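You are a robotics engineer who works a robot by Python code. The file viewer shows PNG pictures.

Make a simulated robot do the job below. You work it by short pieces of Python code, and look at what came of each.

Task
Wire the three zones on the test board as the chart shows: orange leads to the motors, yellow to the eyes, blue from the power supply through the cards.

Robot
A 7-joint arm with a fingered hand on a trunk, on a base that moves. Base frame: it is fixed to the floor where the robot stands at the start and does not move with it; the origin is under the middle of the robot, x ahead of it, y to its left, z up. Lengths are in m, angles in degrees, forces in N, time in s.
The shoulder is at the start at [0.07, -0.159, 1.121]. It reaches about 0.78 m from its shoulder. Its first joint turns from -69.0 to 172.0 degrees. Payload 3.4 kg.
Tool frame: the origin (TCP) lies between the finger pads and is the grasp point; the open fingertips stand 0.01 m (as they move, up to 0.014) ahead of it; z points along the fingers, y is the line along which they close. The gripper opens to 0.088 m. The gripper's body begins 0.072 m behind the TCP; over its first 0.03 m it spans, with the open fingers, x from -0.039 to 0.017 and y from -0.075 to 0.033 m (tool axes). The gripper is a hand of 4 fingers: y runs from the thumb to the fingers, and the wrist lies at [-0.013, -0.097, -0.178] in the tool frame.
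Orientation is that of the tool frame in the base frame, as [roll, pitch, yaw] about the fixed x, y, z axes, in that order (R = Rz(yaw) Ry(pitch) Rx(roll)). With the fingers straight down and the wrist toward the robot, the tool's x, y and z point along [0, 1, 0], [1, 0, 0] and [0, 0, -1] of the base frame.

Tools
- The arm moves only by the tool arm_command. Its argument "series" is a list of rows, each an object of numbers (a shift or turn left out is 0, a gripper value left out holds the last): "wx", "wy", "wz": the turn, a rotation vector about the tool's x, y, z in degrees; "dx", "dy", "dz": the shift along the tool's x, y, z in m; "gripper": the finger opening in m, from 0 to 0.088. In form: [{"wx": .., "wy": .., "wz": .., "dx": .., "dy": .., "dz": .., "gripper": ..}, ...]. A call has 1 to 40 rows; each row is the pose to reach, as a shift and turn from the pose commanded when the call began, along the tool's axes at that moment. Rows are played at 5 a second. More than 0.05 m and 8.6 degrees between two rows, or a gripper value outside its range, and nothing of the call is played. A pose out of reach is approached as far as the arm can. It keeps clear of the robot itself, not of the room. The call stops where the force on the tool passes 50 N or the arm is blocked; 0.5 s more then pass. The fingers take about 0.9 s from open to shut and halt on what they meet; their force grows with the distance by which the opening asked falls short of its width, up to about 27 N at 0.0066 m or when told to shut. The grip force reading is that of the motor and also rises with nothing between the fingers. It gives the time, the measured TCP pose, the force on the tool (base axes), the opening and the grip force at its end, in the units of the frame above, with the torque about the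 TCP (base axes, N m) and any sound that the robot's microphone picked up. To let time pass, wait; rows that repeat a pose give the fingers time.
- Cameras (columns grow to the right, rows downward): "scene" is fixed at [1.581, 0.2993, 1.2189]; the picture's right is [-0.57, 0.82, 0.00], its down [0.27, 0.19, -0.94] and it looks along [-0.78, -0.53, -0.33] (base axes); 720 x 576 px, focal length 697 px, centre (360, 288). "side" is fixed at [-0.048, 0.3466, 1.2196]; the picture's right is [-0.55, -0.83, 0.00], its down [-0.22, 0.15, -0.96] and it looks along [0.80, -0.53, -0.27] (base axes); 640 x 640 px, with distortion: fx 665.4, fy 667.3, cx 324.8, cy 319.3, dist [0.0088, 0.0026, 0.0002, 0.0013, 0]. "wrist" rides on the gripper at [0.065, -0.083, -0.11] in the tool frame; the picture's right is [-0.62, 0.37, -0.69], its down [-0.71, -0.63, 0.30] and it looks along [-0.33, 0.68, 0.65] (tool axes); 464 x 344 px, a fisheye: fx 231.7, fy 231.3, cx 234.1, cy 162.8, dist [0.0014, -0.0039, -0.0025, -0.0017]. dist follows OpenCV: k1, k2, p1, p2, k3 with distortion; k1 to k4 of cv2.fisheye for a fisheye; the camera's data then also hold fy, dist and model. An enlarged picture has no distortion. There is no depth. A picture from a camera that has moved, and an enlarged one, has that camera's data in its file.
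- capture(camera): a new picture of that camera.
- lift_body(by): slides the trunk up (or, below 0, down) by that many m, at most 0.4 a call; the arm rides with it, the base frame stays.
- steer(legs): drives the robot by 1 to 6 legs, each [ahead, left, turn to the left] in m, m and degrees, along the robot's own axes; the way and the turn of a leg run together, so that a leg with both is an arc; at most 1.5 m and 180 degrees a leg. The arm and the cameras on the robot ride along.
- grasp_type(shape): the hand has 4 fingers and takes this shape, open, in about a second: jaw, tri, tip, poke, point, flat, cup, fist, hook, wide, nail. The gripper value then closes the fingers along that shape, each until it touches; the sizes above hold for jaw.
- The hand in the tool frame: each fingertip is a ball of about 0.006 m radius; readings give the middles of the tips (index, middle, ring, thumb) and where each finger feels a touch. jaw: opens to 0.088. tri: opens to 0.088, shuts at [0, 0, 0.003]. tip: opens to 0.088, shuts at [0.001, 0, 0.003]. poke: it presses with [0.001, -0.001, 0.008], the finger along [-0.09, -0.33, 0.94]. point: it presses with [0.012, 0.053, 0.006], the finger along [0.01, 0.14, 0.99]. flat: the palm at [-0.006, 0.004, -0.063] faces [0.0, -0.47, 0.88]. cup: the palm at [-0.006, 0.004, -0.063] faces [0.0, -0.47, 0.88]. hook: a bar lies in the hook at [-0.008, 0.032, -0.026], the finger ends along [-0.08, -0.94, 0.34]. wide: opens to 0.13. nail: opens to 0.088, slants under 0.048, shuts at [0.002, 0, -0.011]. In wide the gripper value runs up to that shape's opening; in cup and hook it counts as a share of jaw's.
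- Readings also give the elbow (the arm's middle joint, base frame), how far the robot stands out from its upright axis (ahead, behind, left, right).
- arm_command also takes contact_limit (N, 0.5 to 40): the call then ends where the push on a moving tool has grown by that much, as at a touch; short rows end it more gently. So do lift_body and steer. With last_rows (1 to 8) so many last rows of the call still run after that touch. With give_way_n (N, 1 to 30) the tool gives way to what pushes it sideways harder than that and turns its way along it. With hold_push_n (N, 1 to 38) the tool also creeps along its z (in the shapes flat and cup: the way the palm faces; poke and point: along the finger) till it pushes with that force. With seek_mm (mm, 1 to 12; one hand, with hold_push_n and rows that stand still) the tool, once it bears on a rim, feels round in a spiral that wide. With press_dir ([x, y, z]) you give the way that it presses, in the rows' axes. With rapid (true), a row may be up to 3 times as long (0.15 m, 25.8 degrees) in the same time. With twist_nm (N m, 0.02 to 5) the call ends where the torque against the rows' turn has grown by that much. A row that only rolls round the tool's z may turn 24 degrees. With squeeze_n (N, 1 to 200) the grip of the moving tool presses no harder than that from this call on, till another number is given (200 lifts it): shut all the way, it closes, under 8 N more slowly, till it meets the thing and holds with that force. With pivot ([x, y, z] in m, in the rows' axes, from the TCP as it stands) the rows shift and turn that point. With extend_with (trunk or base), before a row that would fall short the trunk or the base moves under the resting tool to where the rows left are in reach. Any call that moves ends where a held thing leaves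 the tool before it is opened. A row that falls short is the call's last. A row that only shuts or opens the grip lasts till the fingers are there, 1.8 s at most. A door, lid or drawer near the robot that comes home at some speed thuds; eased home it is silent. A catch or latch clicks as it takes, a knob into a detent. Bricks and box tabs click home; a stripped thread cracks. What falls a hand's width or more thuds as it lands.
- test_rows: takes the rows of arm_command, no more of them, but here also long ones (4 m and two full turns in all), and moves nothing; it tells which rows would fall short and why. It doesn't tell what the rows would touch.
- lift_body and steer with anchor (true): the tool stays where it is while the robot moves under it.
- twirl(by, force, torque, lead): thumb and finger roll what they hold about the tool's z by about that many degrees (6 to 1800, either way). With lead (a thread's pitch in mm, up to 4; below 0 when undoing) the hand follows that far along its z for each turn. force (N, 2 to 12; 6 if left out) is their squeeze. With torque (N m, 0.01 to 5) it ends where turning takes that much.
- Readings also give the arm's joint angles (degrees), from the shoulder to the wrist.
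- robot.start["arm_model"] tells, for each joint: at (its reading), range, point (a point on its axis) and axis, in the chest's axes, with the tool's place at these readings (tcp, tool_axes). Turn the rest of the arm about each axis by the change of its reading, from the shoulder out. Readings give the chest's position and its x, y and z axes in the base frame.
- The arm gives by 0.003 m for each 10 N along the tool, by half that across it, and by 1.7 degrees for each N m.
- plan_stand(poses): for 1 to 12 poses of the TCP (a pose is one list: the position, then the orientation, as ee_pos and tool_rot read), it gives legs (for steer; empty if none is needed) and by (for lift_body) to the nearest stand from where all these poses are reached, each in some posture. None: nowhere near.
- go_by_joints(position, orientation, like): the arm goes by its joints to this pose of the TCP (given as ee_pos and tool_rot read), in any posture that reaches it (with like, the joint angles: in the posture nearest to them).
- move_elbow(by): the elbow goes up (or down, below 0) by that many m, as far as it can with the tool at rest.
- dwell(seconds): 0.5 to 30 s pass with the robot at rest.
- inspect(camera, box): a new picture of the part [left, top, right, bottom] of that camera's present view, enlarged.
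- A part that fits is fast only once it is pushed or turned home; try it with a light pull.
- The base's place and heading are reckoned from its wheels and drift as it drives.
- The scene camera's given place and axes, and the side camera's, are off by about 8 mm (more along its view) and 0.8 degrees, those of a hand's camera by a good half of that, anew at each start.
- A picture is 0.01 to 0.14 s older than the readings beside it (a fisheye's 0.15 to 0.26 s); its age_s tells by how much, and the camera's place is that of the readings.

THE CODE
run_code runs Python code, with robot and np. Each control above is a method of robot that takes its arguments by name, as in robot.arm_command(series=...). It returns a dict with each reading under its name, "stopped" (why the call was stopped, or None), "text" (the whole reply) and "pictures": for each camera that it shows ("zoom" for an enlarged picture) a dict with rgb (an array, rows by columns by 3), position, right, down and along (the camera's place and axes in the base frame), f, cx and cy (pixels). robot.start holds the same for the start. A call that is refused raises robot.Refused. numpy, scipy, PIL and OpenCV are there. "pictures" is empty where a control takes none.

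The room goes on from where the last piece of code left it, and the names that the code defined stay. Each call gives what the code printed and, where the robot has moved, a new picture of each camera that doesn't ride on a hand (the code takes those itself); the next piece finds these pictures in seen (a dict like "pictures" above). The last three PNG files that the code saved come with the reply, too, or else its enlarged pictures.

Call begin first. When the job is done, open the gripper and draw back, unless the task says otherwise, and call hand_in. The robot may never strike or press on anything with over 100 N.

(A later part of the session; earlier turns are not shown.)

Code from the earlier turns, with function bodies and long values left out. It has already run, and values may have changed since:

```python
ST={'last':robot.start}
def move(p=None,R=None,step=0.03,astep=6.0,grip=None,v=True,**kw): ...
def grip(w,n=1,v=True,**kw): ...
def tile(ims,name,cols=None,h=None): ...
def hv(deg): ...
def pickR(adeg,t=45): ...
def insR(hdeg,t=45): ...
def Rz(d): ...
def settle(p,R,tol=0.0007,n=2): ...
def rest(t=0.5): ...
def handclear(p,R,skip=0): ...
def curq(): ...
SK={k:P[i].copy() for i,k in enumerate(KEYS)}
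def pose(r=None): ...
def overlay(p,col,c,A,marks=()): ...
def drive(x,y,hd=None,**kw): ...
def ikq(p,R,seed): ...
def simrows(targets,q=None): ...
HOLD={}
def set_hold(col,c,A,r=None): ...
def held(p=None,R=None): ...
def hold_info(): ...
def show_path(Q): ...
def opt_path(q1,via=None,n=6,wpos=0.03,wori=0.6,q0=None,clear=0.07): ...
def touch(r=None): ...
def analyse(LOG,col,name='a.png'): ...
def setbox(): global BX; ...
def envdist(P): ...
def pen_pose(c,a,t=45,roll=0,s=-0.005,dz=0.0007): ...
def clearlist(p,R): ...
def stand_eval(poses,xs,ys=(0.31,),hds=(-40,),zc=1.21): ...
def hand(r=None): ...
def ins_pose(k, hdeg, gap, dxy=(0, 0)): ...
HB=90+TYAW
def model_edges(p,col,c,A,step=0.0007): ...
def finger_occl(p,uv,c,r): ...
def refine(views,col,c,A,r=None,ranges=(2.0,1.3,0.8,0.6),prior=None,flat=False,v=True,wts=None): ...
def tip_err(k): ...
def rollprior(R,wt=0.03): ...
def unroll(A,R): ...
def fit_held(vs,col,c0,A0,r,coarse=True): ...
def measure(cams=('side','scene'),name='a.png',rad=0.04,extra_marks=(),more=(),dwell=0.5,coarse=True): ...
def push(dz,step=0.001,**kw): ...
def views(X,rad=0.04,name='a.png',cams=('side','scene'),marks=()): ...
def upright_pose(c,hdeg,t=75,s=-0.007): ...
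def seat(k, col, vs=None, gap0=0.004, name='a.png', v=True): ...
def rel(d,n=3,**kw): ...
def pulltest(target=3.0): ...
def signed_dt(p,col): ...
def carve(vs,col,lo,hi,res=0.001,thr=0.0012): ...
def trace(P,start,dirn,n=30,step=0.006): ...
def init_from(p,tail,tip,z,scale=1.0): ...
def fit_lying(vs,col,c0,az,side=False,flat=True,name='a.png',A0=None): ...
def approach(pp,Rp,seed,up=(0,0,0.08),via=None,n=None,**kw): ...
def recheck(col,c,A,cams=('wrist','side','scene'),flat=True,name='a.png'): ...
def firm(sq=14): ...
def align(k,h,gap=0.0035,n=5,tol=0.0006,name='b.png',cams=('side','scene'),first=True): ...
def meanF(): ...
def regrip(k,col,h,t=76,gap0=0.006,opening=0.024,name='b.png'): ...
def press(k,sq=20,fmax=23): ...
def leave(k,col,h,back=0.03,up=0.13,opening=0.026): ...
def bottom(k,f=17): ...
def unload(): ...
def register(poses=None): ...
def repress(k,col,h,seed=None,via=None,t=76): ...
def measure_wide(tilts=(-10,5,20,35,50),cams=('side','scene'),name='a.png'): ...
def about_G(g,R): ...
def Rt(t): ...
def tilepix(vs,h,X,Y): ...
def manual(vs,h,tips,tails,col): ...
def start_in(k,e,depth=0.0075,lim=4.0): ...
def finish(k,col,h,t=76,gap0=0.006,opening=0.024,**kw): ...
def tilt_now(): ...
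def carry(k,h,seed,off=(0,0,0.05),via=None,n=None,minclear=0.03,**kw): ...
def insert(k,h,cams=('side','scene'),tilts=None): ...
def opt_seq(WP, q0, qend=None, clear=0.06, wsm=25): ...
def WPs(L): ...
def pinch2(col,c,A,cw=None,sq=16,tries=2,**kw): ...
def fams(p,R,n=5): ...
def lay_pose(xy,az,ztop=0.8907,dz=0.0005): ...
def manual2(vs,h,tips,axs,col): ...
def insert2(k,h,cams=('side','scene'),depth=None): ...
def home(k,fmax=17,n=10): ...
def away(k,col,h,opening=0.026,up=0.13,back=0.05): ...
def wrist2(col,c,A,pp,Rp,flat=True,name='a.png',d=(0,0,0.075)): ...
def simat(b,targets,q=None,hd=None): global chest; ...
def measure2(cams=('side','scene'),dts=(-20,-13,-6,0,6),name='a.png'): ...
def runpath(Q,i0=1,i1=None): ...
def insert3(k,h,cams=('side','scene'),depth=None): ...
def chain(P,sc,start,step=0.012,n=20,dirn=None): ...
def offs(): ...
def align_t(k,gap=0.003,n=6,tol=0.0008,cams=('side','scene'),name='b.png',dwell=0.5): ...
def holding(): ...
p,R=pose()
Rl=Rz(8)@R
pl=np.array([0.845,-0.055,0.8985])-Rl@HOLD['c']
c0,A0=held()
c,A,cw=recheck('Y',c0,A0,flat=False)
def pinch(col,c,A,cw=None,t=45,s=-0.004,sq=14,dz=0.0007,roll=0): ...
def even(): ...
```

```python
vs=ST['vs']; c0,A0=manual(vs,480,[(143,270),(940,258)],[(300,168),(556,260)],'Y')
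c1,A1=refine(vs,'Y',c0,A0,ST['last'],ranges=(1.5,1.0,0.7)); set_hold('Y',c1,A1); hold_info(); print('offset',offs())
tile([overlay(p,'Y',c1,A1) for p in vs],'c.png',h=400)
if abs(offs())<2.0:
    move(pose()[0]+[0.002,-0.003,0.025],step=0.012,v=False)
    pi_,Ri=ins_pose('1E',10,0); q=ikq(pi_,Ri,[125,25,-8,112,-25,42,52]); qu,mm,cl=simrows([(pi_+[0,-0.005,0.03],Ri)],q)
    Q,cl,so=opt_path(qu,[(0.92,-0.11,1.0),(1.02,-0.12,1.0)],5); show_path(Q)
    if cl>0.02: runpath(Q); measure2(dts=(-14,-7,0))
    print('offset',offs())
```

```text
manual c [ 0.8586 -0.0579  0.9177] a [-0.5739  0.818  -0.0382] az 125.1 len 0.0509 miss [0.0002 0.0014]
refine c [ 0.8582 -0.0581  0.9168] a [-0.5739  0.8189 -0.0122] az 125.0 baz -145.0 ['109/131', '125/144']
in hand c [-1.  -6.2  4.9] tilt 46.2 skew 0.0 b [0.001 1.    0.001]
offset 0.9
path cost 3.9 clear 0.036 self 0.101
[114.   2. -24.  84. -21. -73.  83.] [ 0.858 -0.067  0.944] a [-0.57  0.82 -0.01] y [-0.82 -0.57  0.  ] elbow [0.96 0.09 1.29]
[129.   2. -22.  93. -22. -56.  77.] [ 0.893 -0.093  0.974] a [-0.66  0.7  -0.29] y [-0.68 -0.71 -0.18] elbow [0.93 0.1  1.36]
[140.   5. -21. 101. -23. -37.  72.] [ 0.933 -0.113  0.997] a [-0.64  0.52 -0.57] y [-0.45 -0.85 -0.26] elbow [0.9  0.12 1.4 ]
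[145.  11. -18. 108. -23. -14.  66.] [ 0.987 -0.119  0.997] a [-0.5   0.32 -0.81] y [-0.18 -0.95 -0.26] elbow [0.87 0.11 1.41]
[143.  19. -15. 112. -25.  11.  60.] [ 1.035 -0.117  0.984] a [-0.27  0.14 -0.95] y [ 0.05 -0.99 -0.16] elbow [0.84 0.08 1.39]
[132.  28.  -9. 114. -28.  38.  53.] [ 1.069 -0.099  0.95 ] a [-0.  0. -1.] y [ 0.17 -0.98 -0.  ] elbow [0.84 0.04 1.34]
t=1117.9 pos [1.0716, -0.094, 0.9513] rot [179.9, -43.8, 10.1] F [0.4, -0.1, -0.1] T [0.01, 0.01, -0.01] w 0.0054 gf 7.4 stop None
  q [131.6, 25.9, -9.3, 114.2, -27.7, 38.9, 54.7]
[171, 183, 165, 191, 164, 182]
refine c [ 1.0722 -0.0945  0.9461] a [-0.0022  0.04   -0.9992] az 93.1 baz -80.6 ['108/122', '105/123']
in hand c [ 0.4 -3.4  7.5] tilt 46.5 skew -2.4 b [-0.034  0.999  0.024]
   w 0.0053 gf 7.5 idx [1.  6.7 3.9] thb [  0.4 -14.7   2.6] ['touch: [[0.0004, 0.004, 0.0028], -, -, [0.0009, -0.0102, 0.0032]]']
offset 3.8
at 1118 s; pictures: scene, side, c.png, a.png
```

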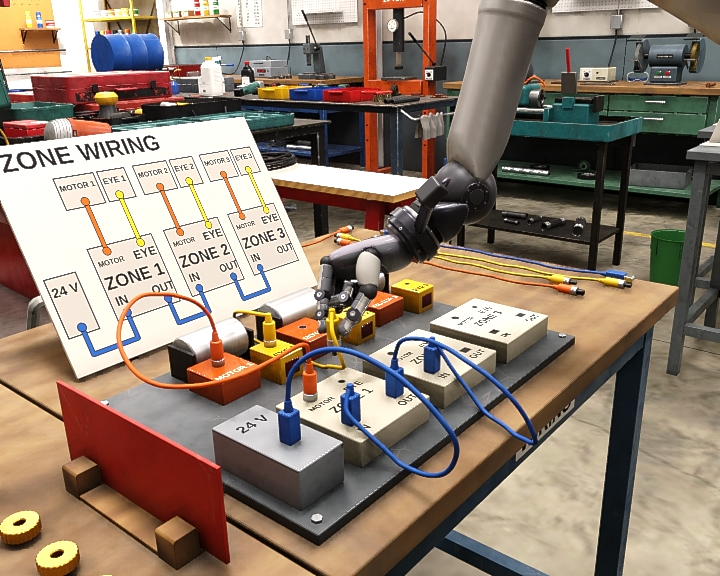

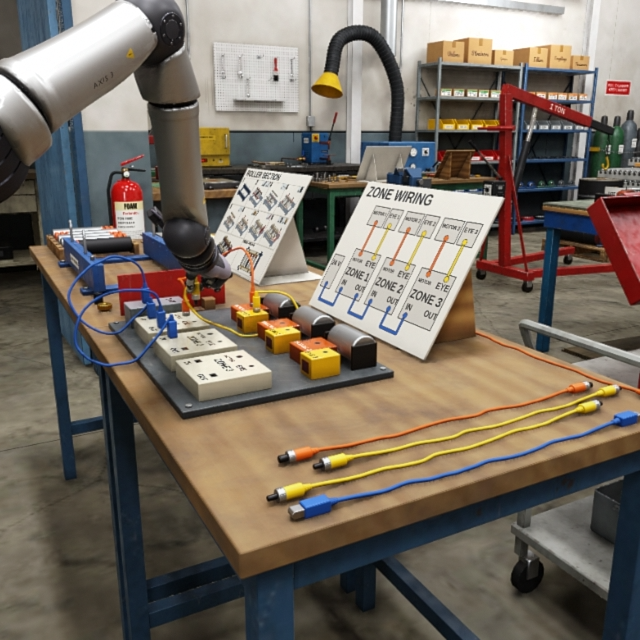

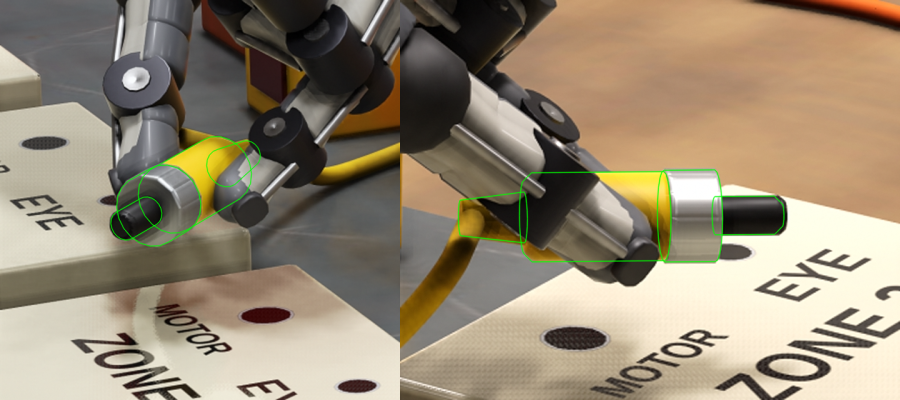

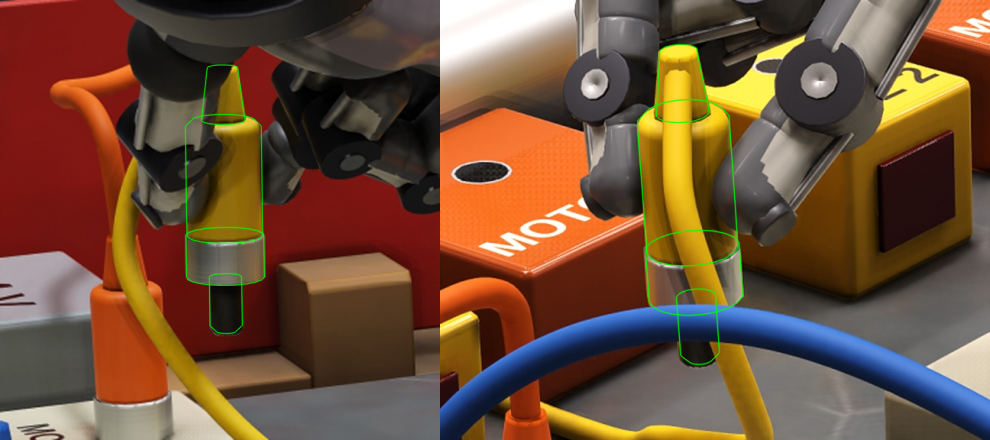

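```python
pi_,Ri=ins_pose('1E',10,0.006); move(pi_,Ri,step=0.01,v=False)
measure(coarse=False,extra_marks=[SK['1E']]); tip_err('1E'); print(offs())
```

```text
refine c [ 1.0703 -0.0876  0.9234] a [-0.0052 -0.0064 -1.    ] az -129.4 baz -80.5 ['110/114', '99/109']
in hand c [-0.6 -3.4  7.6] tilt 46.0 skew -1.9 b [-0.029  0.999  0.019]
   w 0.0053 gf 6.8 idx [1.  6.7 3.9] thb [ -0.6 -13.7   3.2] ['touch: [[0.0009, 0.0039, 0.0039], -, -, [-0.0003, -0.0106, 0.0034]]']
tip-socket mm [0.1 0.1 7.2] lean deg [-0.3 -0.4] 
3.1
at 1120 s; pictures: scene, side, a.png
```

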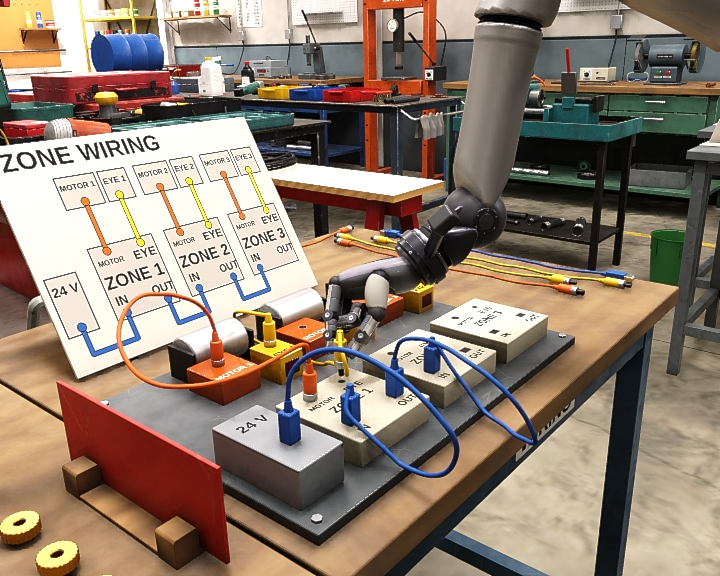

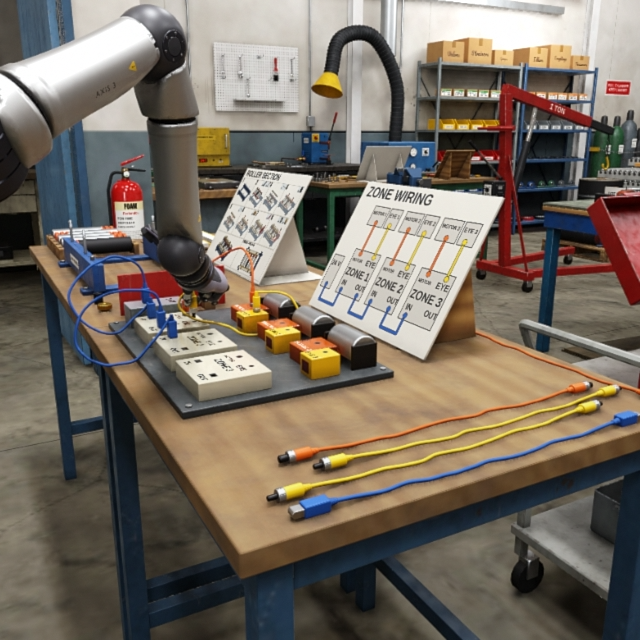

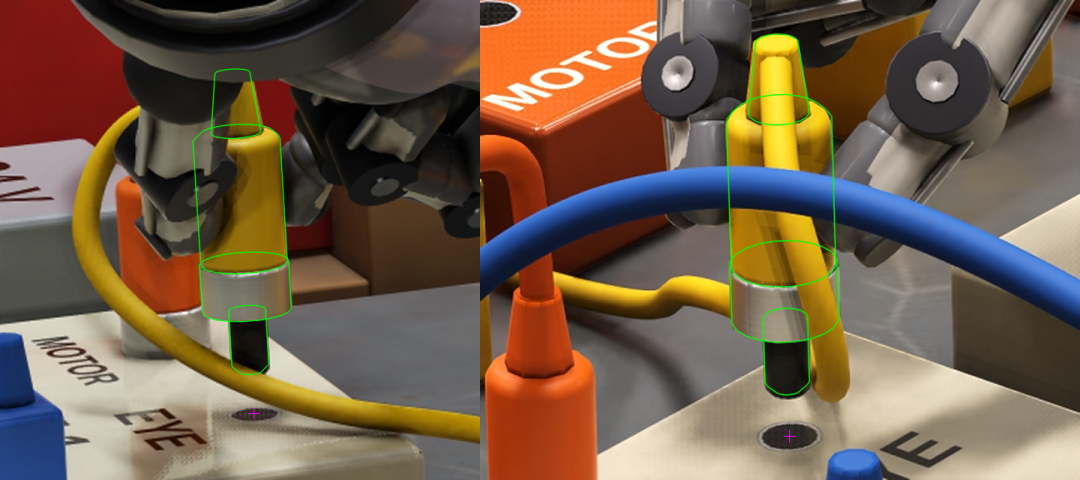

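```python
print([(h,int(handclear(*ins_pose('1E',h,-0.0105),2)[0]*1000),handclear(*ins_pose('1E',h,-0.0105),2)[1]) for h in range(-50,11,10)])
a1=ins_pose('1E',10,0.04,dxy=(-0.006,0.006)); a2=ins_pose('1E',-35,0.04,dxy=(-0.012,0.008)); a3=ins_pose('1E',-35,0.018,dxy=(-0.012,0.008)); a4=ins_pose('1E',-22,0.007)
q,mm,cl=simrows([a1,a2,a3,a4]); print(q,mm,cl)
if mm>8:
    for t_ in (a1,a2,a3,a4): move(*t_,step=0.012,astep=8,v=False)
    measure(coarse=False,extra_marks=[SK['1E']]); tip_err('1E'); print(offs())
```

```text
[(-50, 4, 6), (-40, 4, 6), (-30, 5, 6), (-20, 8, 6), (-10, 12, 6), (0, 16, 14), (10, 22, 5)]
[123.6861   5.2984  -2.7238 118.2244  25.8869  51.8762  53.026 ] 19.379795018839005 0.01771902750231082
refine c [ 1.0702 -0.087   0.9233] a [-0.0111 -0.0361 -0.9993] az -107.1 baz -112.4 ['109/111', '118/120']
in hand c [-0.6 -3.3  5.9] tilt 46.1 skew -0.0 b [-0.005  1.    -0.005]
   w 0.0056 gf 7.1 idx [1.  6.7 3.9] thb [  0.2 -14.1   2.4] ['touch: [[0.0013, 0.0036, 0.0043], -, -, [-0.0007, -0.0104, 0.0035]]']
tip-socket mm [-0.2 -0.1  7.1] lean deg [-0.6 -2.1] 
1.9
at 1125 s; pictures: scene, side, a.png
```

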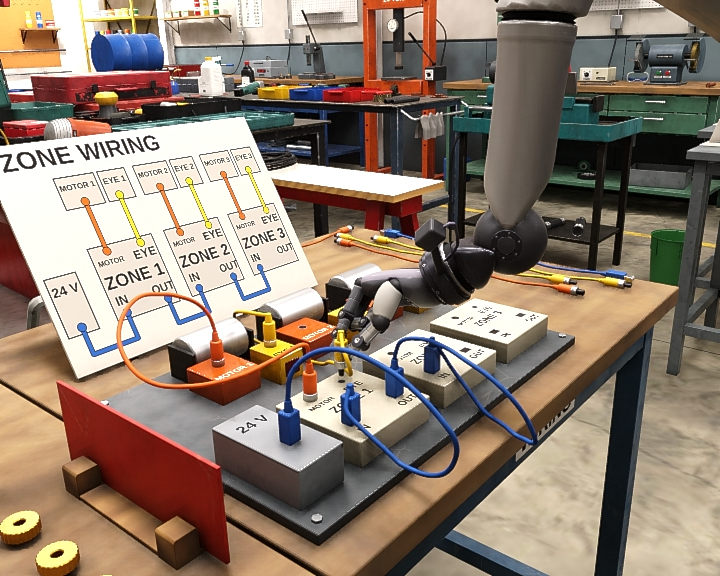

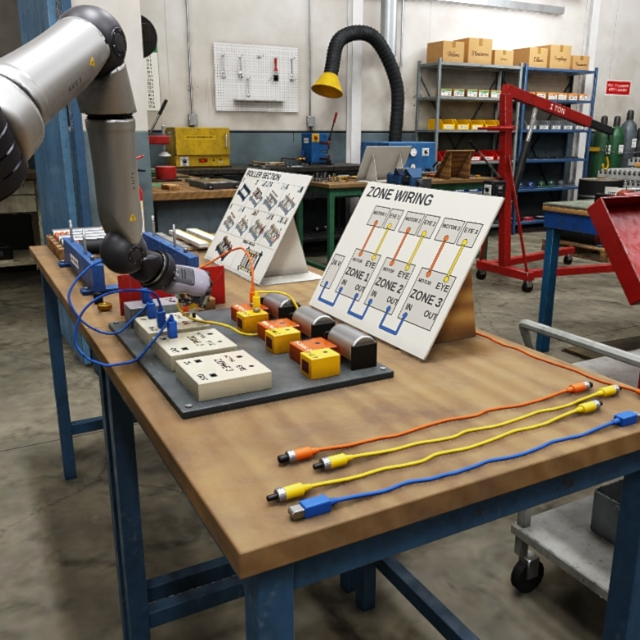

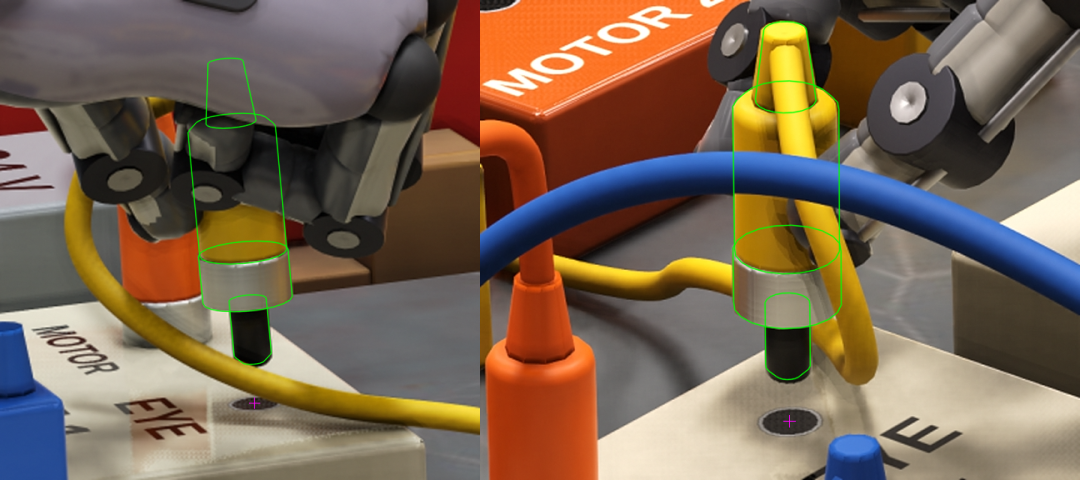

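```python
def cable_dist(k,col,vs,zmax=0.012):
    S=SK[k]; P,sc=carve(vs,col,S+[-0.03,-0.03,0.0],S+[0.03,0.03,zmax],res=0.0007,thr=0.002)
    if len(P)==0: print('no cable near'); return
    D=P-S; az=np.degrees(np.arctan2(D[:,1],D[:,0]))%360; r=np.hypot(D[:,0],D[:,1])
    for a in range(0,360,20):
        m=(az>=a)&(az<a+20)
        if m.sum()>3: print(a,'r %.1f..%.1f z %.1f'%(r[m].min()*1000,r[m].max()*1000,D[m,2].mean()*1000),m.sum())
cable_dist('1E','Y',ST['vs'])
```

```text
100 r 10.4..11.8 z 11.1 7
120 r 10.4..11.1 z 9.5 12
140 r 10.5..12.8 z 8.1 32
160 r 11.1..18.1 z 6.4 82
180 r 11.8..31.1 z 4.7 322
200 r 17.8..33.1 z 3.9 75
at 1125 s; pictures: none, as the robot has not moved
```

```python
e=align_t('1E')
if e is not None:
    d=start_in('1E',e,depth=0.006); vs=views(SK['1E']+[0,0,0.02],name=None); seat('1E','Y',vs=vs,gap0=0.0105-d+0.001); cable_dist('1E','Y',vs,zmax=0.006)
```

```text
4 ['105/109', '113/115'] 2.4 tip-socket mm [-1.4  0.5  5.3] lean deg [-0.8 -2.2] 
4 ['106/109', '117/121'] 2.3 tip-socket mm [-0.7 -0.1  3.4] lean deg [-1.  -2.3] 
in hand c [-0.7 -4.4  6.6] tilt 45.9 skew 0.3 b [-0.002  1.    -0.009]
   w 0.0056 gf 7.1 idx [1.  6.7 3.9] thb [  0.2 -14.1   2.4] ['touch: [[0.0011, 0.0036, 0.0041], -, -, [0.0002, -0.0102, 0.0034]]']
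dz -7.3 F [-0.3, -0.1, 2.9] stop None
   w 0.0057 gf 15.7 idx [1.  6.7 3.9] thb [  0.8 -13.9   2.3] ['touch: [[0.0006, 0.0037, 0.0044], -, -, [0.0011, -0.0104, 0.0021]]']
z 0.9177 F [-0.13, 0.34, 3.56] gf 16.0 tips [[2.9, 6.5, 4.2], [0.8, -13.0, 2.1]] 
z 0.9157 F [-0.23, -0.13, 5.2] gf 16.1 tips [[2.9, 6.5, 4.2], [0.8, -13.0, 2.1]] 
estimated depth mm 5.3
seat 1E gap mm [-0.   0.4  5.7] lean [-1.4 -2.6] score 185
100 r 11.3..14.5 z 5.4 20
120 r 9.4..13.0 z 4.6 55
140 r 9.5..14.4 z 4.0 91
160 r 11.0..18.1 z 3.5 117
180 r 16.0..30.4 z 3.4 128
200 r 19.9..39.1 z 2.5 110
220 r 21.2..41.0 z 0.7 354
at 1132 s; pictures: scene, side, b.png, a.png
```

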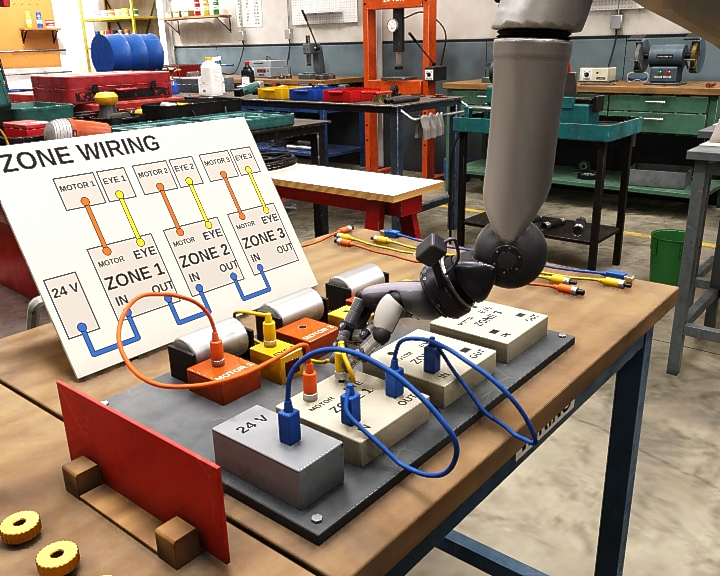

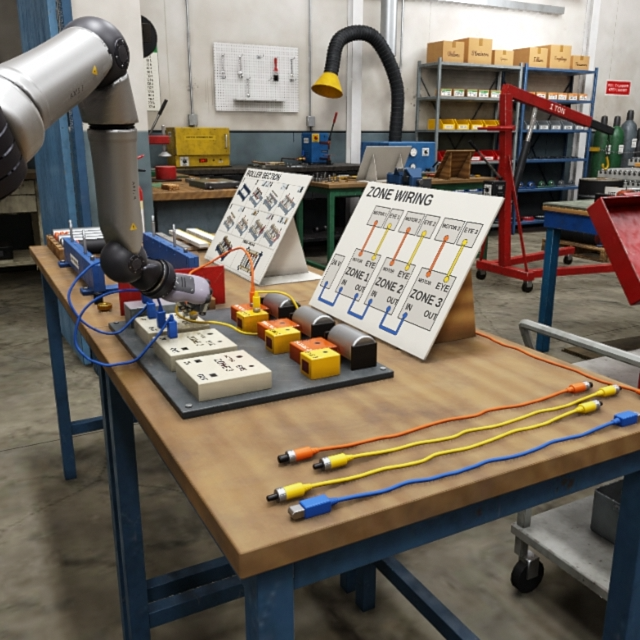

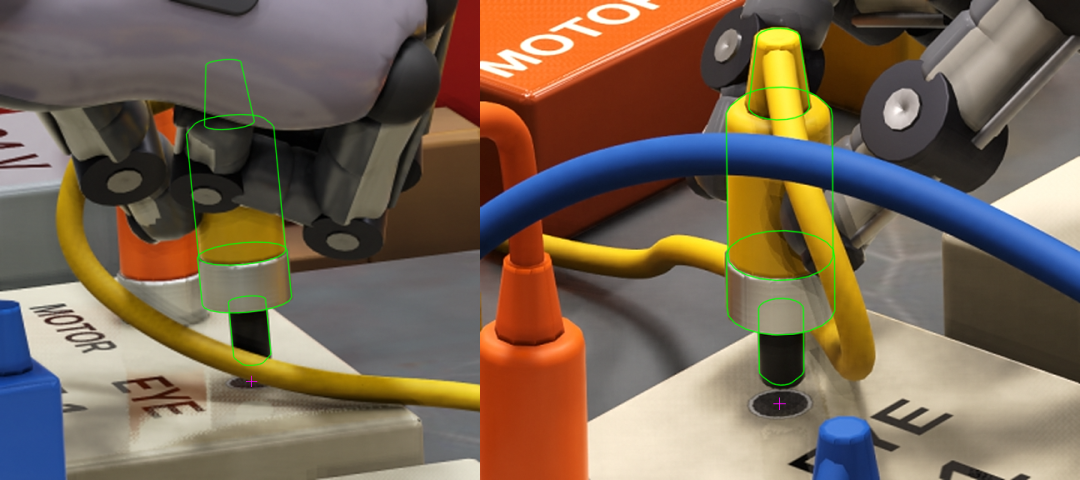

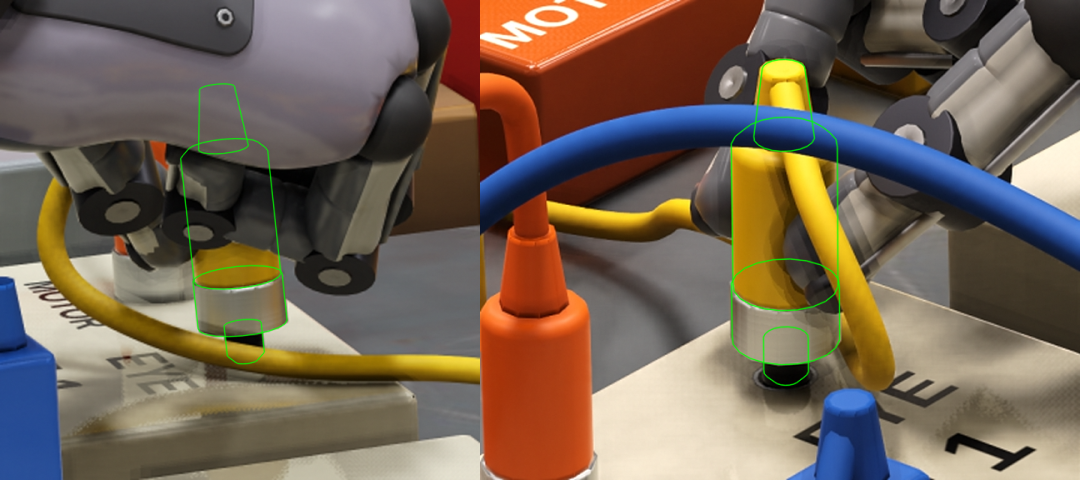

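```python
grip(0.0,n=2,squeeze_n=20,v=False); hand()
s=home('1E'); print(s)
if s: away('1E','Y',-22,opening=0.02)
else: seat('1E','Y',gap0=0.003)
```

```text
w 0.0048 gf 20.4 idx [2.  7.3 4.3] thb [  0.8 -13.    2.1] ['touch: [[0.0019, 0.0049, 0.004], -, -, [0.0007, -0.0087, 0.0025]]']
z 0.9138 F [-0.12, -1.34, 7.0] gf 20.0 tips [[2.0, 7.3, 4.3], [2.1, -13.2, 2.1]] 
z 0.9136 F [-0.23, -0.6, 8.21] gf 19.9 tips [[2.0, 7.3, 4.3], [1.2, -13.2, 2.4]] 
z 0.9127 F [-0.1, -0.08, 11.81] gf 19.6 tips [[2.1, 7.3, 3.5], [1.2, -13.2, 2.4]] 
z 0.9123 F [-0.07, 0.42, 12.25] gf 20.3 tips [[2.1, 7.3, 3.5], [1.2, -13.2, 2.4]] 
z 0.9085 F [-0.13, 0.48, 9.33] gf 20.4 tips [[2.1, 7.3, 3.5], [1.2, -13.2, 2.4]] ['heard: snap']
z 0.9080 F [0.73, -0.55, 13.02] gf 20.4 tips [[2.1, 7.3, 3.5], [1.2, -13.2, 2.4]] 
True
z 0.9089 F [1.13, 0.81, 5.99] gf 20.4 tips [[2.1, 7.3, 3.5], [0.4, -13.3, 2.3]] 
z 0.9108 F [1.93, -0.7, 1.93] gf 20.1 tips [[0.4, 7.1, 4.1], [0.4, -13.3, 2.3]] 
seat 1E gap mm [-0.4  0.1 -0.5] lean [-0.7 -0.2] score 246
at 1146 s; pictures: scene, side, b.png
```

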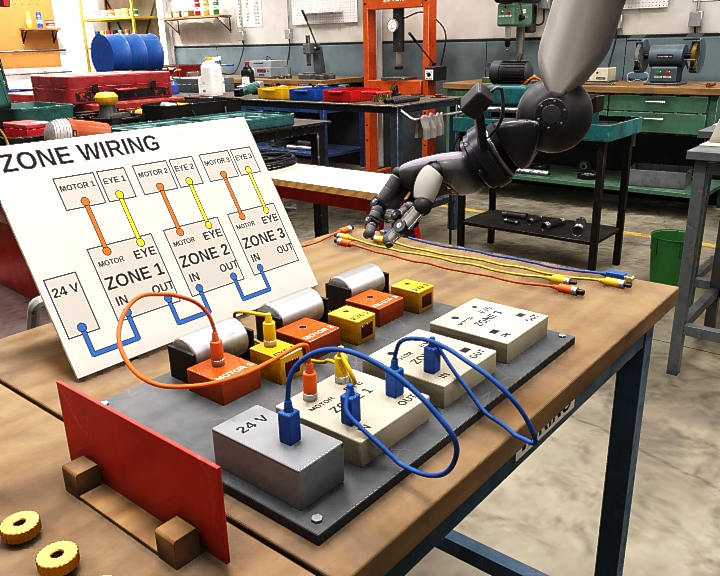

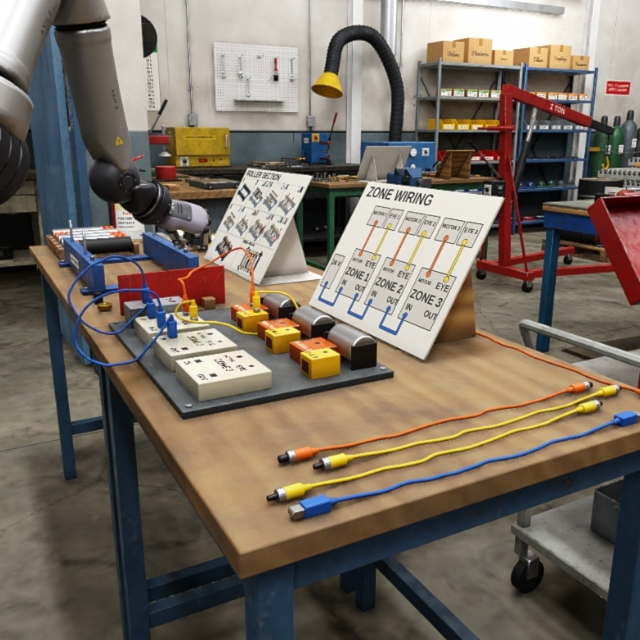

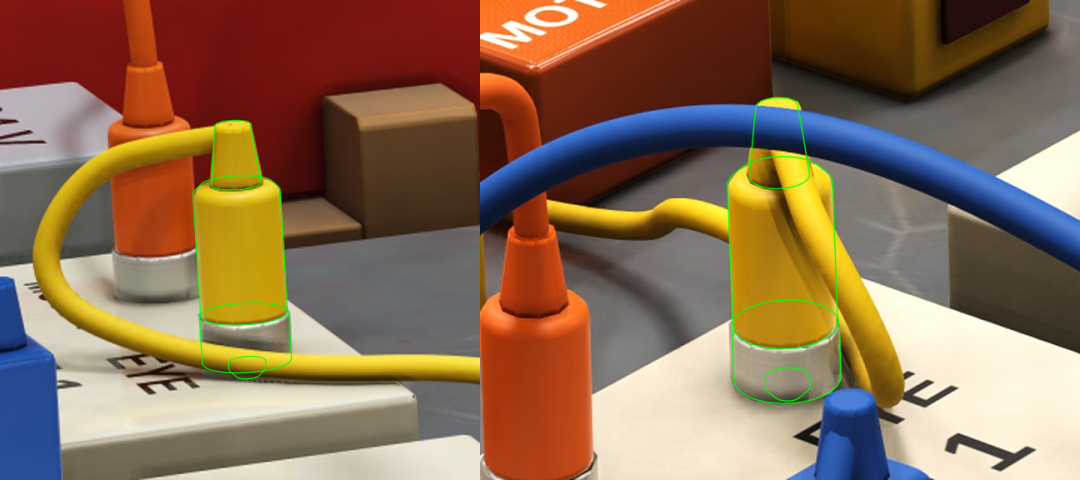

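```python
vs=views([0.476,0.03,0.858],0.05,name='b.png')
c,A=fit_lying(vs,'B',np.array([0.476,0.03,0.8577]),85)
pp,Rp=pen_pose(c,A[:,0],46,s=-0.003); HOLD.update(col='B',c=Rp.T@(c-pp),A=Rp.T@A)
i1=ins_pose('2OUT',HB-180,-0.007); i2=ins_pose('2OUT',HB,-0.007); i3=ins_pose('3IN',HB,-0.007); HOLD.clear()
print(handclear(*i1,2),handclear(*i2,2))
stand_eval([(pp,Rp),i1,upright_pose(SK['2OUT']+[0,0,0.02],HB-180,76),i2,pen_pose([0.66,-0.22,0.858],hv(-135)),i3],[0.55,0.62,0.69],ys=(0.44,0.5))
```

```text
refine c [0.4764 0.0291 0.8576] a [0.0719 0.9974 0.    ] az 85.9 baz 175.9 ['180/231', '180/259']
(np.float64(0.02423652548654934), 6) (np.float64(0.024550426207095362), 9)
(0.55, 0.44, -40) [45, '--', '--', 40, 52, 62]
(0.62, 0.44, -40) [49, 18, 17, 61, 45, 64]
(0.69, 0.44, -40) [52, 25, 25, 62, 41, 59]
(0.55, 0.5, -40) [35, '--', '--', '--', 65, 32]
(0.62, 0.5, -40) [38, 19, 15, 29, 60, 49]
(0.69, 0.5, -40) [40, 26, 24, 48, 57, 49]
at 1146 s; pictures: b.png, a.png
```

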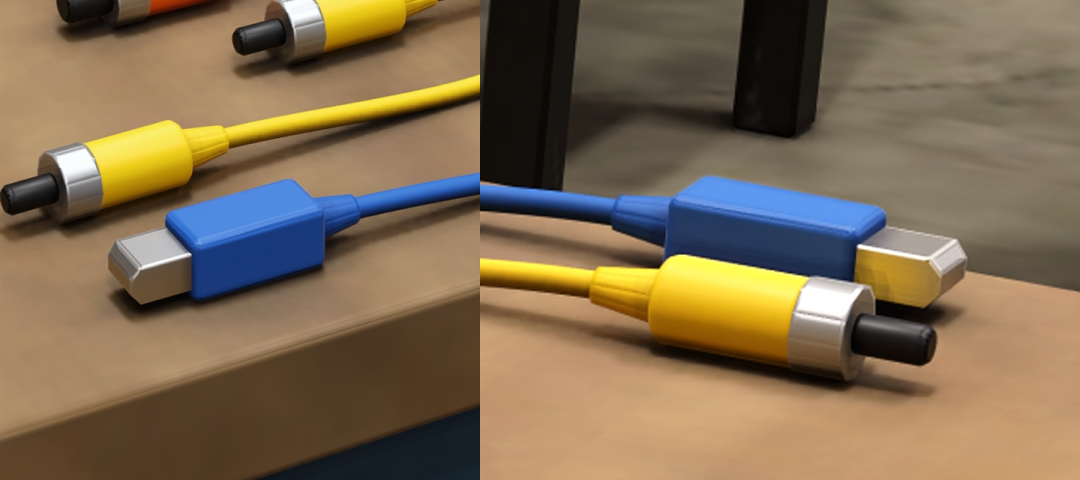

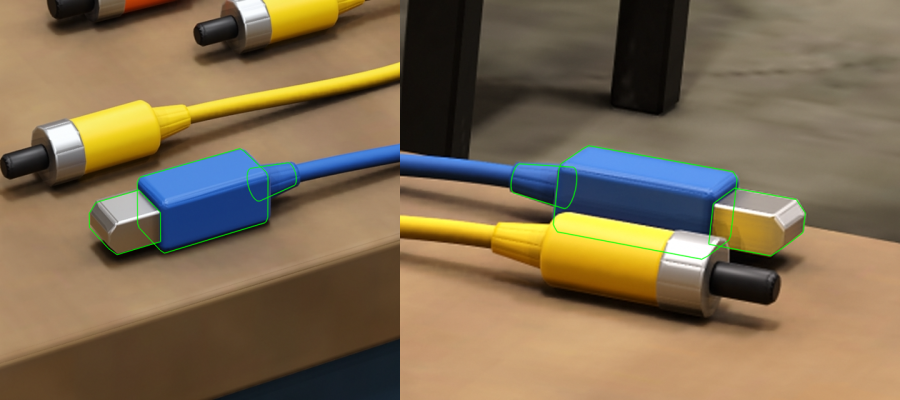

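```python
p,R=pose(); tg=(np.array([1.03,-0.10,1.09]),insR(-10,70)); q,mm,cl=simrows([tg]); print(q,mm)
if mm>5: move(*tg,v=False)
drive(0.66,0.44); register()
print('pick'); F1=fams(pp,Rp); print('ins'); F2=fams(*i2,6)
HOLD.update(col='B',c=Rp.T@(c-pp),A=Rp.T@A); pi_,Ri=ins_pose('2OUT',HB,0.05)
L=[((0.485,0.03,0.92),0.01,pickR(85,46),8),((0.53,0.0,1.04),0.02,pickR(70,40),15),((0.62,-0.04,1.13),0.025,pickR(40,25),20),((0.72,-0.06,1.16),0.025,pickR(0,10),20),((0.81,-0.05,1.13),0.025,pickR(-40,-5),20),((0.89,-0.03,1.06),0.02,pickR(-75,-25),15),(pi_,0.004,Ri,2)]
res=[]
for q0 in F1[:3]:
    for qe in [None]+F2[:3]:
        Q,cost=opt_seq(WPs(L),q0,qe,clear=0.04); res.append((cost,Q))
res.sort(key=lambda x:x[0]); QB=res[0][1]; show_path(QB); HOLD.clear()
```

```text
[155.6088 -12.7032 -20.6885 118.8776  28.1505  -3.7483  31.1096] 9.38513328798706
t=1150.2 pos [0.8748, -0.0904, 1.0881] rot [-180.0, -20.0, -10.2] F [-0.2, -0.4, -0.5] T [-0.04, 0.0, 0.0] w 0.0223 gf 0.1 stop None
base [  0.6605   0.4415 -40.3576]
reg n=14 yaw -0.28 shift [4.0678 0.1497] med res 0.60
pick
    51 [106, 33, -37, 93, -11, -57, 85]
    37 [133, 64, -24, 93, 121, 77, -65]
    11 [70, 96, 67, 93, 93, 103, -57]
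    10 [83, 96, 55, 93, -88, -105, 123]
ins
    62 [96, 51, 44, 72, 0, -53, -54]
    57 [108, 36, 13, 72, 35, -58, -74]
    38 [107, 15, -15, 72, -110, 74, 93]
    22 [65, 58, 97, 72, 141, 59, 147]
seq cost 34.6 clear 0.001 self 0.040
seq cost 22.0 clear 0.001 self 0.055
seq cost 22.0 clear 0.001 self 0.055
seq cost 29.2 clear 0.001 self 0.037
seq cost 15.2 clear 0.001 self 0.141
seq cost 29.9 clear 0.001 self 0.039
seq cost 29.9 clear 0.001 self 0.039
seq cost 45.3 clear 0.001 self 0.092
seq cost 13.0 clear 0.001 self 0.226
seq cost 45.4 clear 0.001 self 0.178
seq cost 45.4 clear 0.001 self 0.178
seq cost 71.3 clear 0.001 self 0.096
[ 70.  96.  67.  93.  93. 103. -57.] [0.476 0.024 0.86 ] a [0.07 1.   0.  ] y [-1.    0.07 -0.  ] elbow [0.43 0.07 1.19]
[ 53. 107.  90. 102. 104. 104. -49.] [0.485 0.031 0.919] a [ 0.28  0.96 -0.08] y [-0.96  0.28 -0.06] elbow [0.4  0.1  1.24]
[ 53. 123. 110. 106. 127. 104. -18.] [0.533 0.001 1.032] a [ 0.78  0.57 -0.27] y [-0.62  0.76 -0.19] elbow [0.38 0.15 1.29]
[ 65. 115. 124. 103. 138. 103.  28.] [ 0.623 -0.041  1.123] a [ 0.96  0.06 -0.27] y [-0.12  0.96 -0.24] elbow [0.38 0.13 1.26]
[ 75.  93. 127.  96. 135. 102.  72.] [ 0.718 -0.058  1.155] a [ 0.89 -0.25 -0.38] y [ 0.26  0.97 -0.04] elbow [0.44 0.06 1.22]
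[ 77.  78. 122.  90. 130.  93. 109.] [ 0.808 -0.049  1.127] a [ 0.61 -0.41 -0.68] y [0.65 0.75 0.14] elbow [0.5  0.02 1.2 ]
[ 73.  66. 114.  83. 129.  79. 139.] [ 0.888 -0.03   1.059] a [ 0.24 -0.29 -0.93] y [0.93 0.33 0.13] elbow [0.56 0.   1.17]
[ 64.  61. 108.  78. 134.  64. 157.] [ 0.931 -0.017  0.973] a [ 0.  0. -1.] y [ 1.   -0.08  0.  ] elbow [0.57 0.01 1.14]
at 1153 s; pictures: scene, side
```

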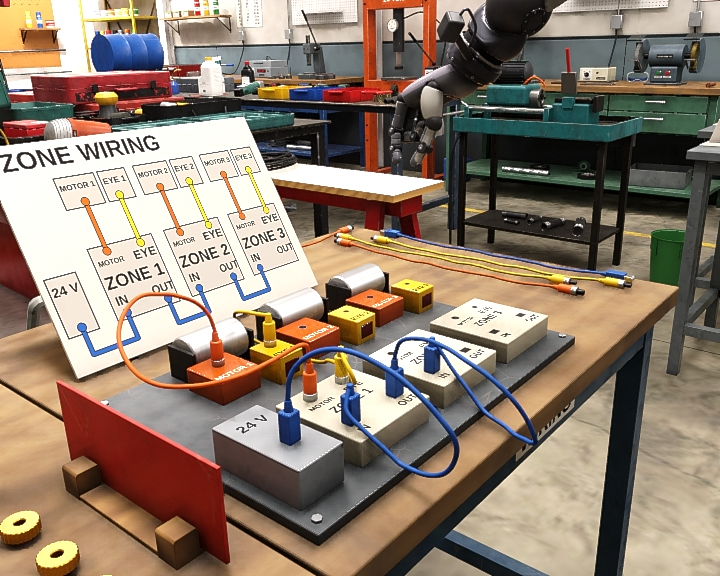

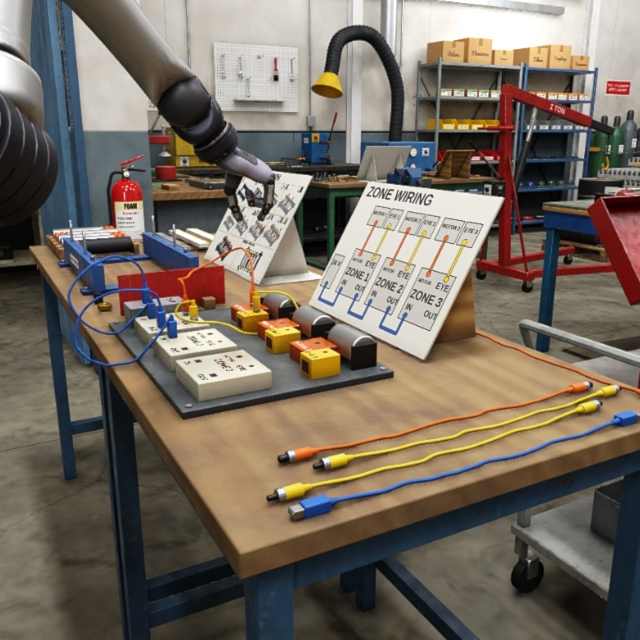

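```python
HOLD.update(col='B',c=Rp.T@(c-pp),A=Rp.T@A)
show_path(res[1][1]); print(simrows([i2,upright_pose(SK['2OUT']+[0,0,0.02],HB,76)],res[1][1][-1]), simrows([i2,upright_pose(SK['2OUT']+[0,0,0.02],HB,76)],res[0][1][-1]))
HOLD.clear()
```

```text
[133.  64. -24.  93. 121.  77. -65.] [0.476 0.024 0.86 ] a [0.07 1.   0.  ] y [-1.    0.07 -0.  ] elbow [0.52 0.02 1.26]
[146.  57. -34.  99. 127.  83. -64.] [0.486 0.029 0.92 ] a [0.13 0.99 0.02] y [-0.99  0.13  0.05] elbow [0.53 0.03 1.3 ]
[158.  44. -34.  99. 139.  99. -52.] [ 0.534 -0.002  1.036] a [ 0.32  0.93 -0.16] y [-0.92  0.35  0.2 ] elbow [0.55 0.06 1.37]
[159.  32. -21.  93. 149. 104. -17.] [ 0.628 -0.048  1.113] a [ 0.44  0.65 -0.62] y [-0.72  0.67  0.18] elbow [0.6  0.09 1.41]
[159.  44.   6.  85. 149. 104.  34.] [ 0.731 -0.068  1.146] a [ 0.64  0.12 -0.76] y [-0.31  0.94 -0.12] elbow [0.57 0.07 1.38]
[142.  55.  33.  82. 149.  94.  83.] [ 0.812 -0.052  1.127] a [ 0.57 -0.29 -0.77] y [ 0.35  0.93 -0.09] elbow [0.57 0.03 1.32]
[115.  58.  56.  79. 149.  76. 123.] [ 0.889 -0.031  1.059] a [ 0.21 -0.33 -0.92] y [0.88 0.48 0.03] elbow [0.59 0.   1.26]
[ 86.  62.  76.  78. 150.  57. 149.] [ 0.931 -0.017  0.973] a [-0.01 -0.01 -1.  ] y [ 1.   -0.08 -0.01] elbow [ 0.58 -0.    1.18]
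(array([ 97.0044,  64.1845,  60.6604,  98.1989, 114.6958,  31.7919, 164.8007]), np.float64(7.1992529562337495), np.float64(0.02452130780324236)) (array([ 67.6549,  66.5728,  97.7102,  98.1965,  99.3449,  43.1478, 170.4967]), np.float64(1.5033061072460328), np.float64(0.02452130751465143))
at 1153 s; pictures: none, as the robot has not moved
```

```python
HOLD.update(col='B',c=Rp.T@(c-pp),A=Rp.T@A)
L=[((0.485,0.03,0.92),0.01,pickR(85,46),8),((0.53,0.0,1.03),0.02,pickR(100,35),15),((0.62,-0.05,1.10),0.025,pickR(130,20),20),((0.72,-0.08,1.13),0.025,pickR(170,0),20),((0.81,-0.07,1.12),0.025,pickR(210,-15),20),((0.89,-0.04,1.06),0.02,pickR(245,-30),15),(pi_,0.004,Ri,2)]
res=[]
for q0 in F1[:2]:
    for qe in [None]+F2[:2]:
        Q,cost=opt_seq(WPs(L),q0,qe,clear=0.04); res.append((cost,Q))
res.sort(key=lambda x:x[0]); QB=res[0][1]; show_path(QB); print(simrows([i2,upright_pose(SK['2OUT']+[0,0,0.02],HB,76)],QB[-1])); HOLD.clear()
```

```text
seq cost 9.8 clear 0.001 self 0.040
seq cost 9.8 clear 0.001 self 0.040
seq cost 9.8 clear 0.001 self 0.040
seq cost 61.0 clear 0.001 self 0.172
seq cost 14.9 clear 0.001 self 0.038
seq cost 14.3 clear 0.001 self 0.039
[106.  33. -37.  93. -11. -57.  85.] [0.476 0.024 0.86 ] a [0.07 1.   0.  ] y [-1.    0.07 -0.  ] elbow [0.68 0.01 1.24]
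[114.  23. -46. 103.  -5. -58.  77.] [0.485 0.03  0.92 ] a [ 0.06  1.   -0.  ] y [-1.    0.06 -0.01] elbow [0.71 0.03 1.28]
[130.   4. -56. 111.  -3. -60.  64.] [ 0.53  -0.002  1.029] a [-0.13  0.98 -0.12] y [-0.99 -0.14 -0.08] elbow [0.75 0.1  1.37]
[147.  -3. -52. 108.   1. -58.  41.] [ 0.617 -0.057  1.097] a [-0.47  0.82 -0.34] y [-0.74 -0.57 -0.35] elbow [0.74 0.16 1.43]
[154.  -3. -42. 103.  14. -52.   9.] [ 0.721 -0.091  1.125] a [-0.72  0.4  -0.57] y [-0.13 -0.88 -0.45] elbow [0.72 0.18 1.44]
[158.  10. -28.  99.  24. -50. -26.] [ 0.814 -0.077  1.119] a [-0.59 -0.03 -0.8 ] y [ 0.58 -0.71 -0.4 ] elbow [0.67 0.15 1.45]
[145.  27. -11.  91.  32. -53. -55.] [ 0.892 -0.042  1.061] a [-0.23 -0.13 -0.96] y [ 0.94 -0.28 -0.18] elbow [0.66 0.07 1.39]
[120.  34.   5.  78.  38. -60. -72.] [ 0.931 -0.017  0.974] a [-0. -0. -1.] y [ 1.   -0.08 -0.  ] elbow [0.68 0.02 1.29]
(array([126.7245,  33.9059,   6.6729,  98.1672,  38.5447, -21.8774, -93.038 ]), np.float64(43.275451430951136), np.float64(0.024521307822619083))
at 1153 s; pictures: none, as the robot has not moved
```

```python
grip(0.026,n=1,v=False); grip(0.020,n=2,v=False)
approach(pp,Rp,F1[0],up=(0,0,0.08),via=[(0.66,-0.07,1.09)],n=6)
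move(pp+[0,0,0.022],Rp,step=0.012,v=False)
c,A,cw=recheck('B',c,A,flat=True)
```

```text
target [103.  29. -39.  93.  -4. -57.  80.] margin 41
path cost 2.0 clear 0.081 self 0.038
t=1161.6 pos [0.474, 0.0276, 0.9387] rot [179.9, 46.0, -93.9] F [0.1, -0.1, -0.3] T [-0.03, 0.04, 0.0] w 0.0176 gf 0.1 stop None
  q [118.3, 24.3, -48.5, 102.9, -9.0, -59.6, 77.7]
refine c [0.4764 0.0291 0.8577] a [0.0642 0.9979 0.    ] az 86.3 baz 176.3 ['123/164', '146/213', '173/254']
moved mm [ 0. -0.  0.] wrist offset [ 0.  -1.4  0.2]
at 1164 s; pictures: scene, side, a.png
```

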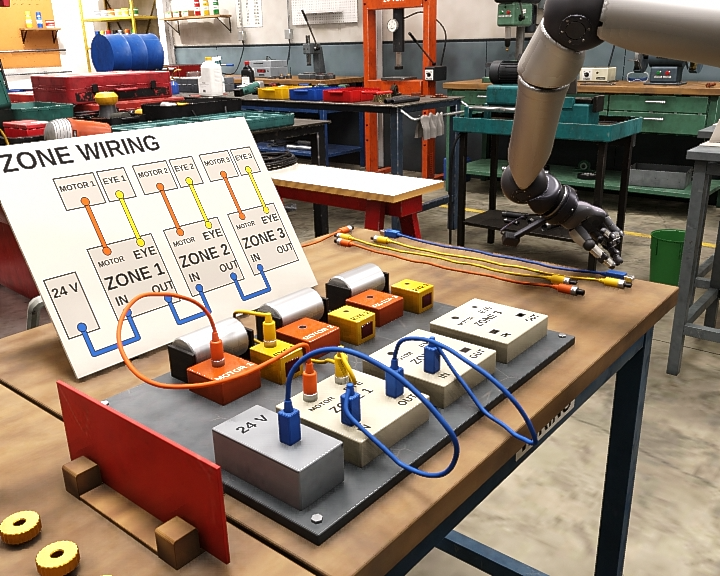

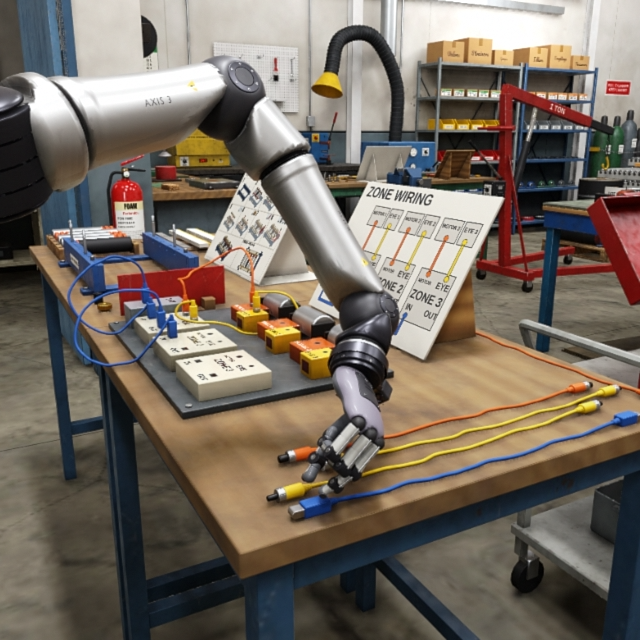

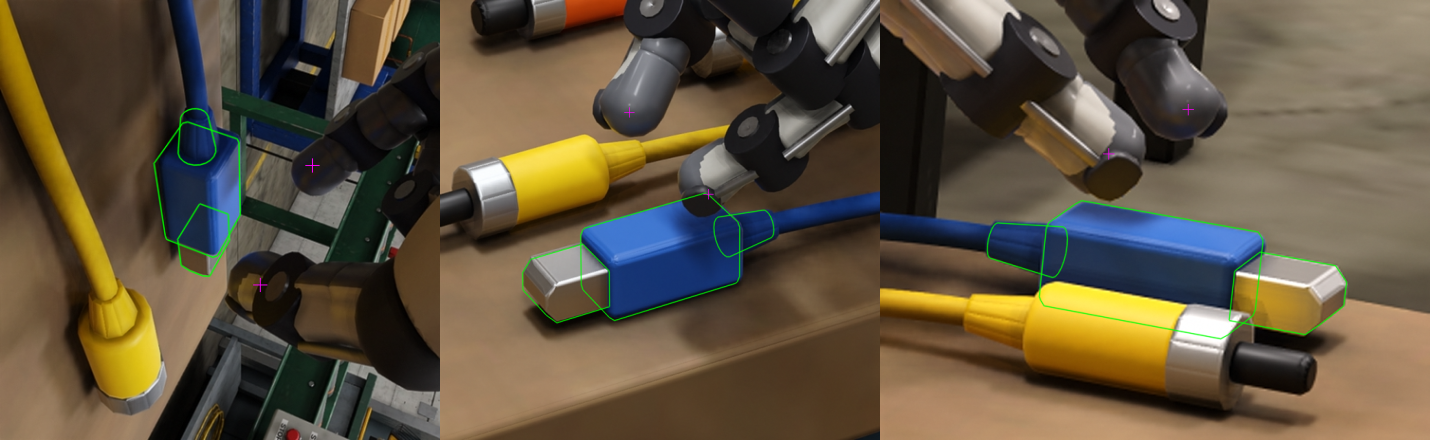

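```python
pp,Rp=pinch2('B',c,A,c+(cw-c)*0.6,t=47,s=-0.003,sq=18,dz=0.0005)
move(pose()[0]+[0.0,0.003,0.025],step=0.008,v=False)
measure(cams=('side','scene'),coarse=False,name='c.png'); print('offset',offs(),even())
if even():
    move(np.array([0.49,0.045,0.95]),step=0.012,v=False); hand(); print(curq())
```

```text
at pinch: err mm [-1.3 -1.  -1.1] F [0.3, -0.9, 0.8] None ['touch: [-, -, -, [0.0026, -0.0197, 0.0101]]']
z 0.8599 F [0.12, 0.07, 0.21] gf 0.0 tips [[1.3, 15.7, 4.1], [0.5, -17.6, 3.0]] 
   err mm [-0.6  0.5 -0.1] []
   w 0.0083 gf 18.7 idx [-0.4 10.   3.4] thb [ -0.1 -11.2   1.6] ['touch: [[0.0006, 0.0067, 0.003], -, -, [-0.0009, -0.0082, 0.0013]]']
in hand c [-1.5 -1.2  4.6] tilt 47.0 skew -0.1 b [-0.002  1.    -0.001]
refine c [0.4771 0.0319 0.8827] a [0.0829 0.9966 0.0016] az 85.2 baz 175.2 ['180/186', '189/199']
in hand c [-2.  -2.   3.8] tilt 46.9 skew -1.2 b [0.016 0.999 0.043]
   w 0.0088 gf 17.6 idx [0.3 9.6 3.3] thb [ -0.1 -11.2   1.6] ['touch: [[0.0014, 0.0067, 0.0034], -, -, [-0.0001, -0.0078, 0.001]]']
offset -0.6 True
   w 0.0088 gf 18.4 idx [0.3 9.6 3.3] thb [ -0.1 -11.2   1.6] ['touch: [[0.0013, 0.0065, 0.0027], -, -, [-0.0008, -0.0079, 0.0016]]']
[120.   19.8 -48.9 108.5  -7.5 -59.1  76.7]
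at 1173 s; pictures: scene, side, c.png
```

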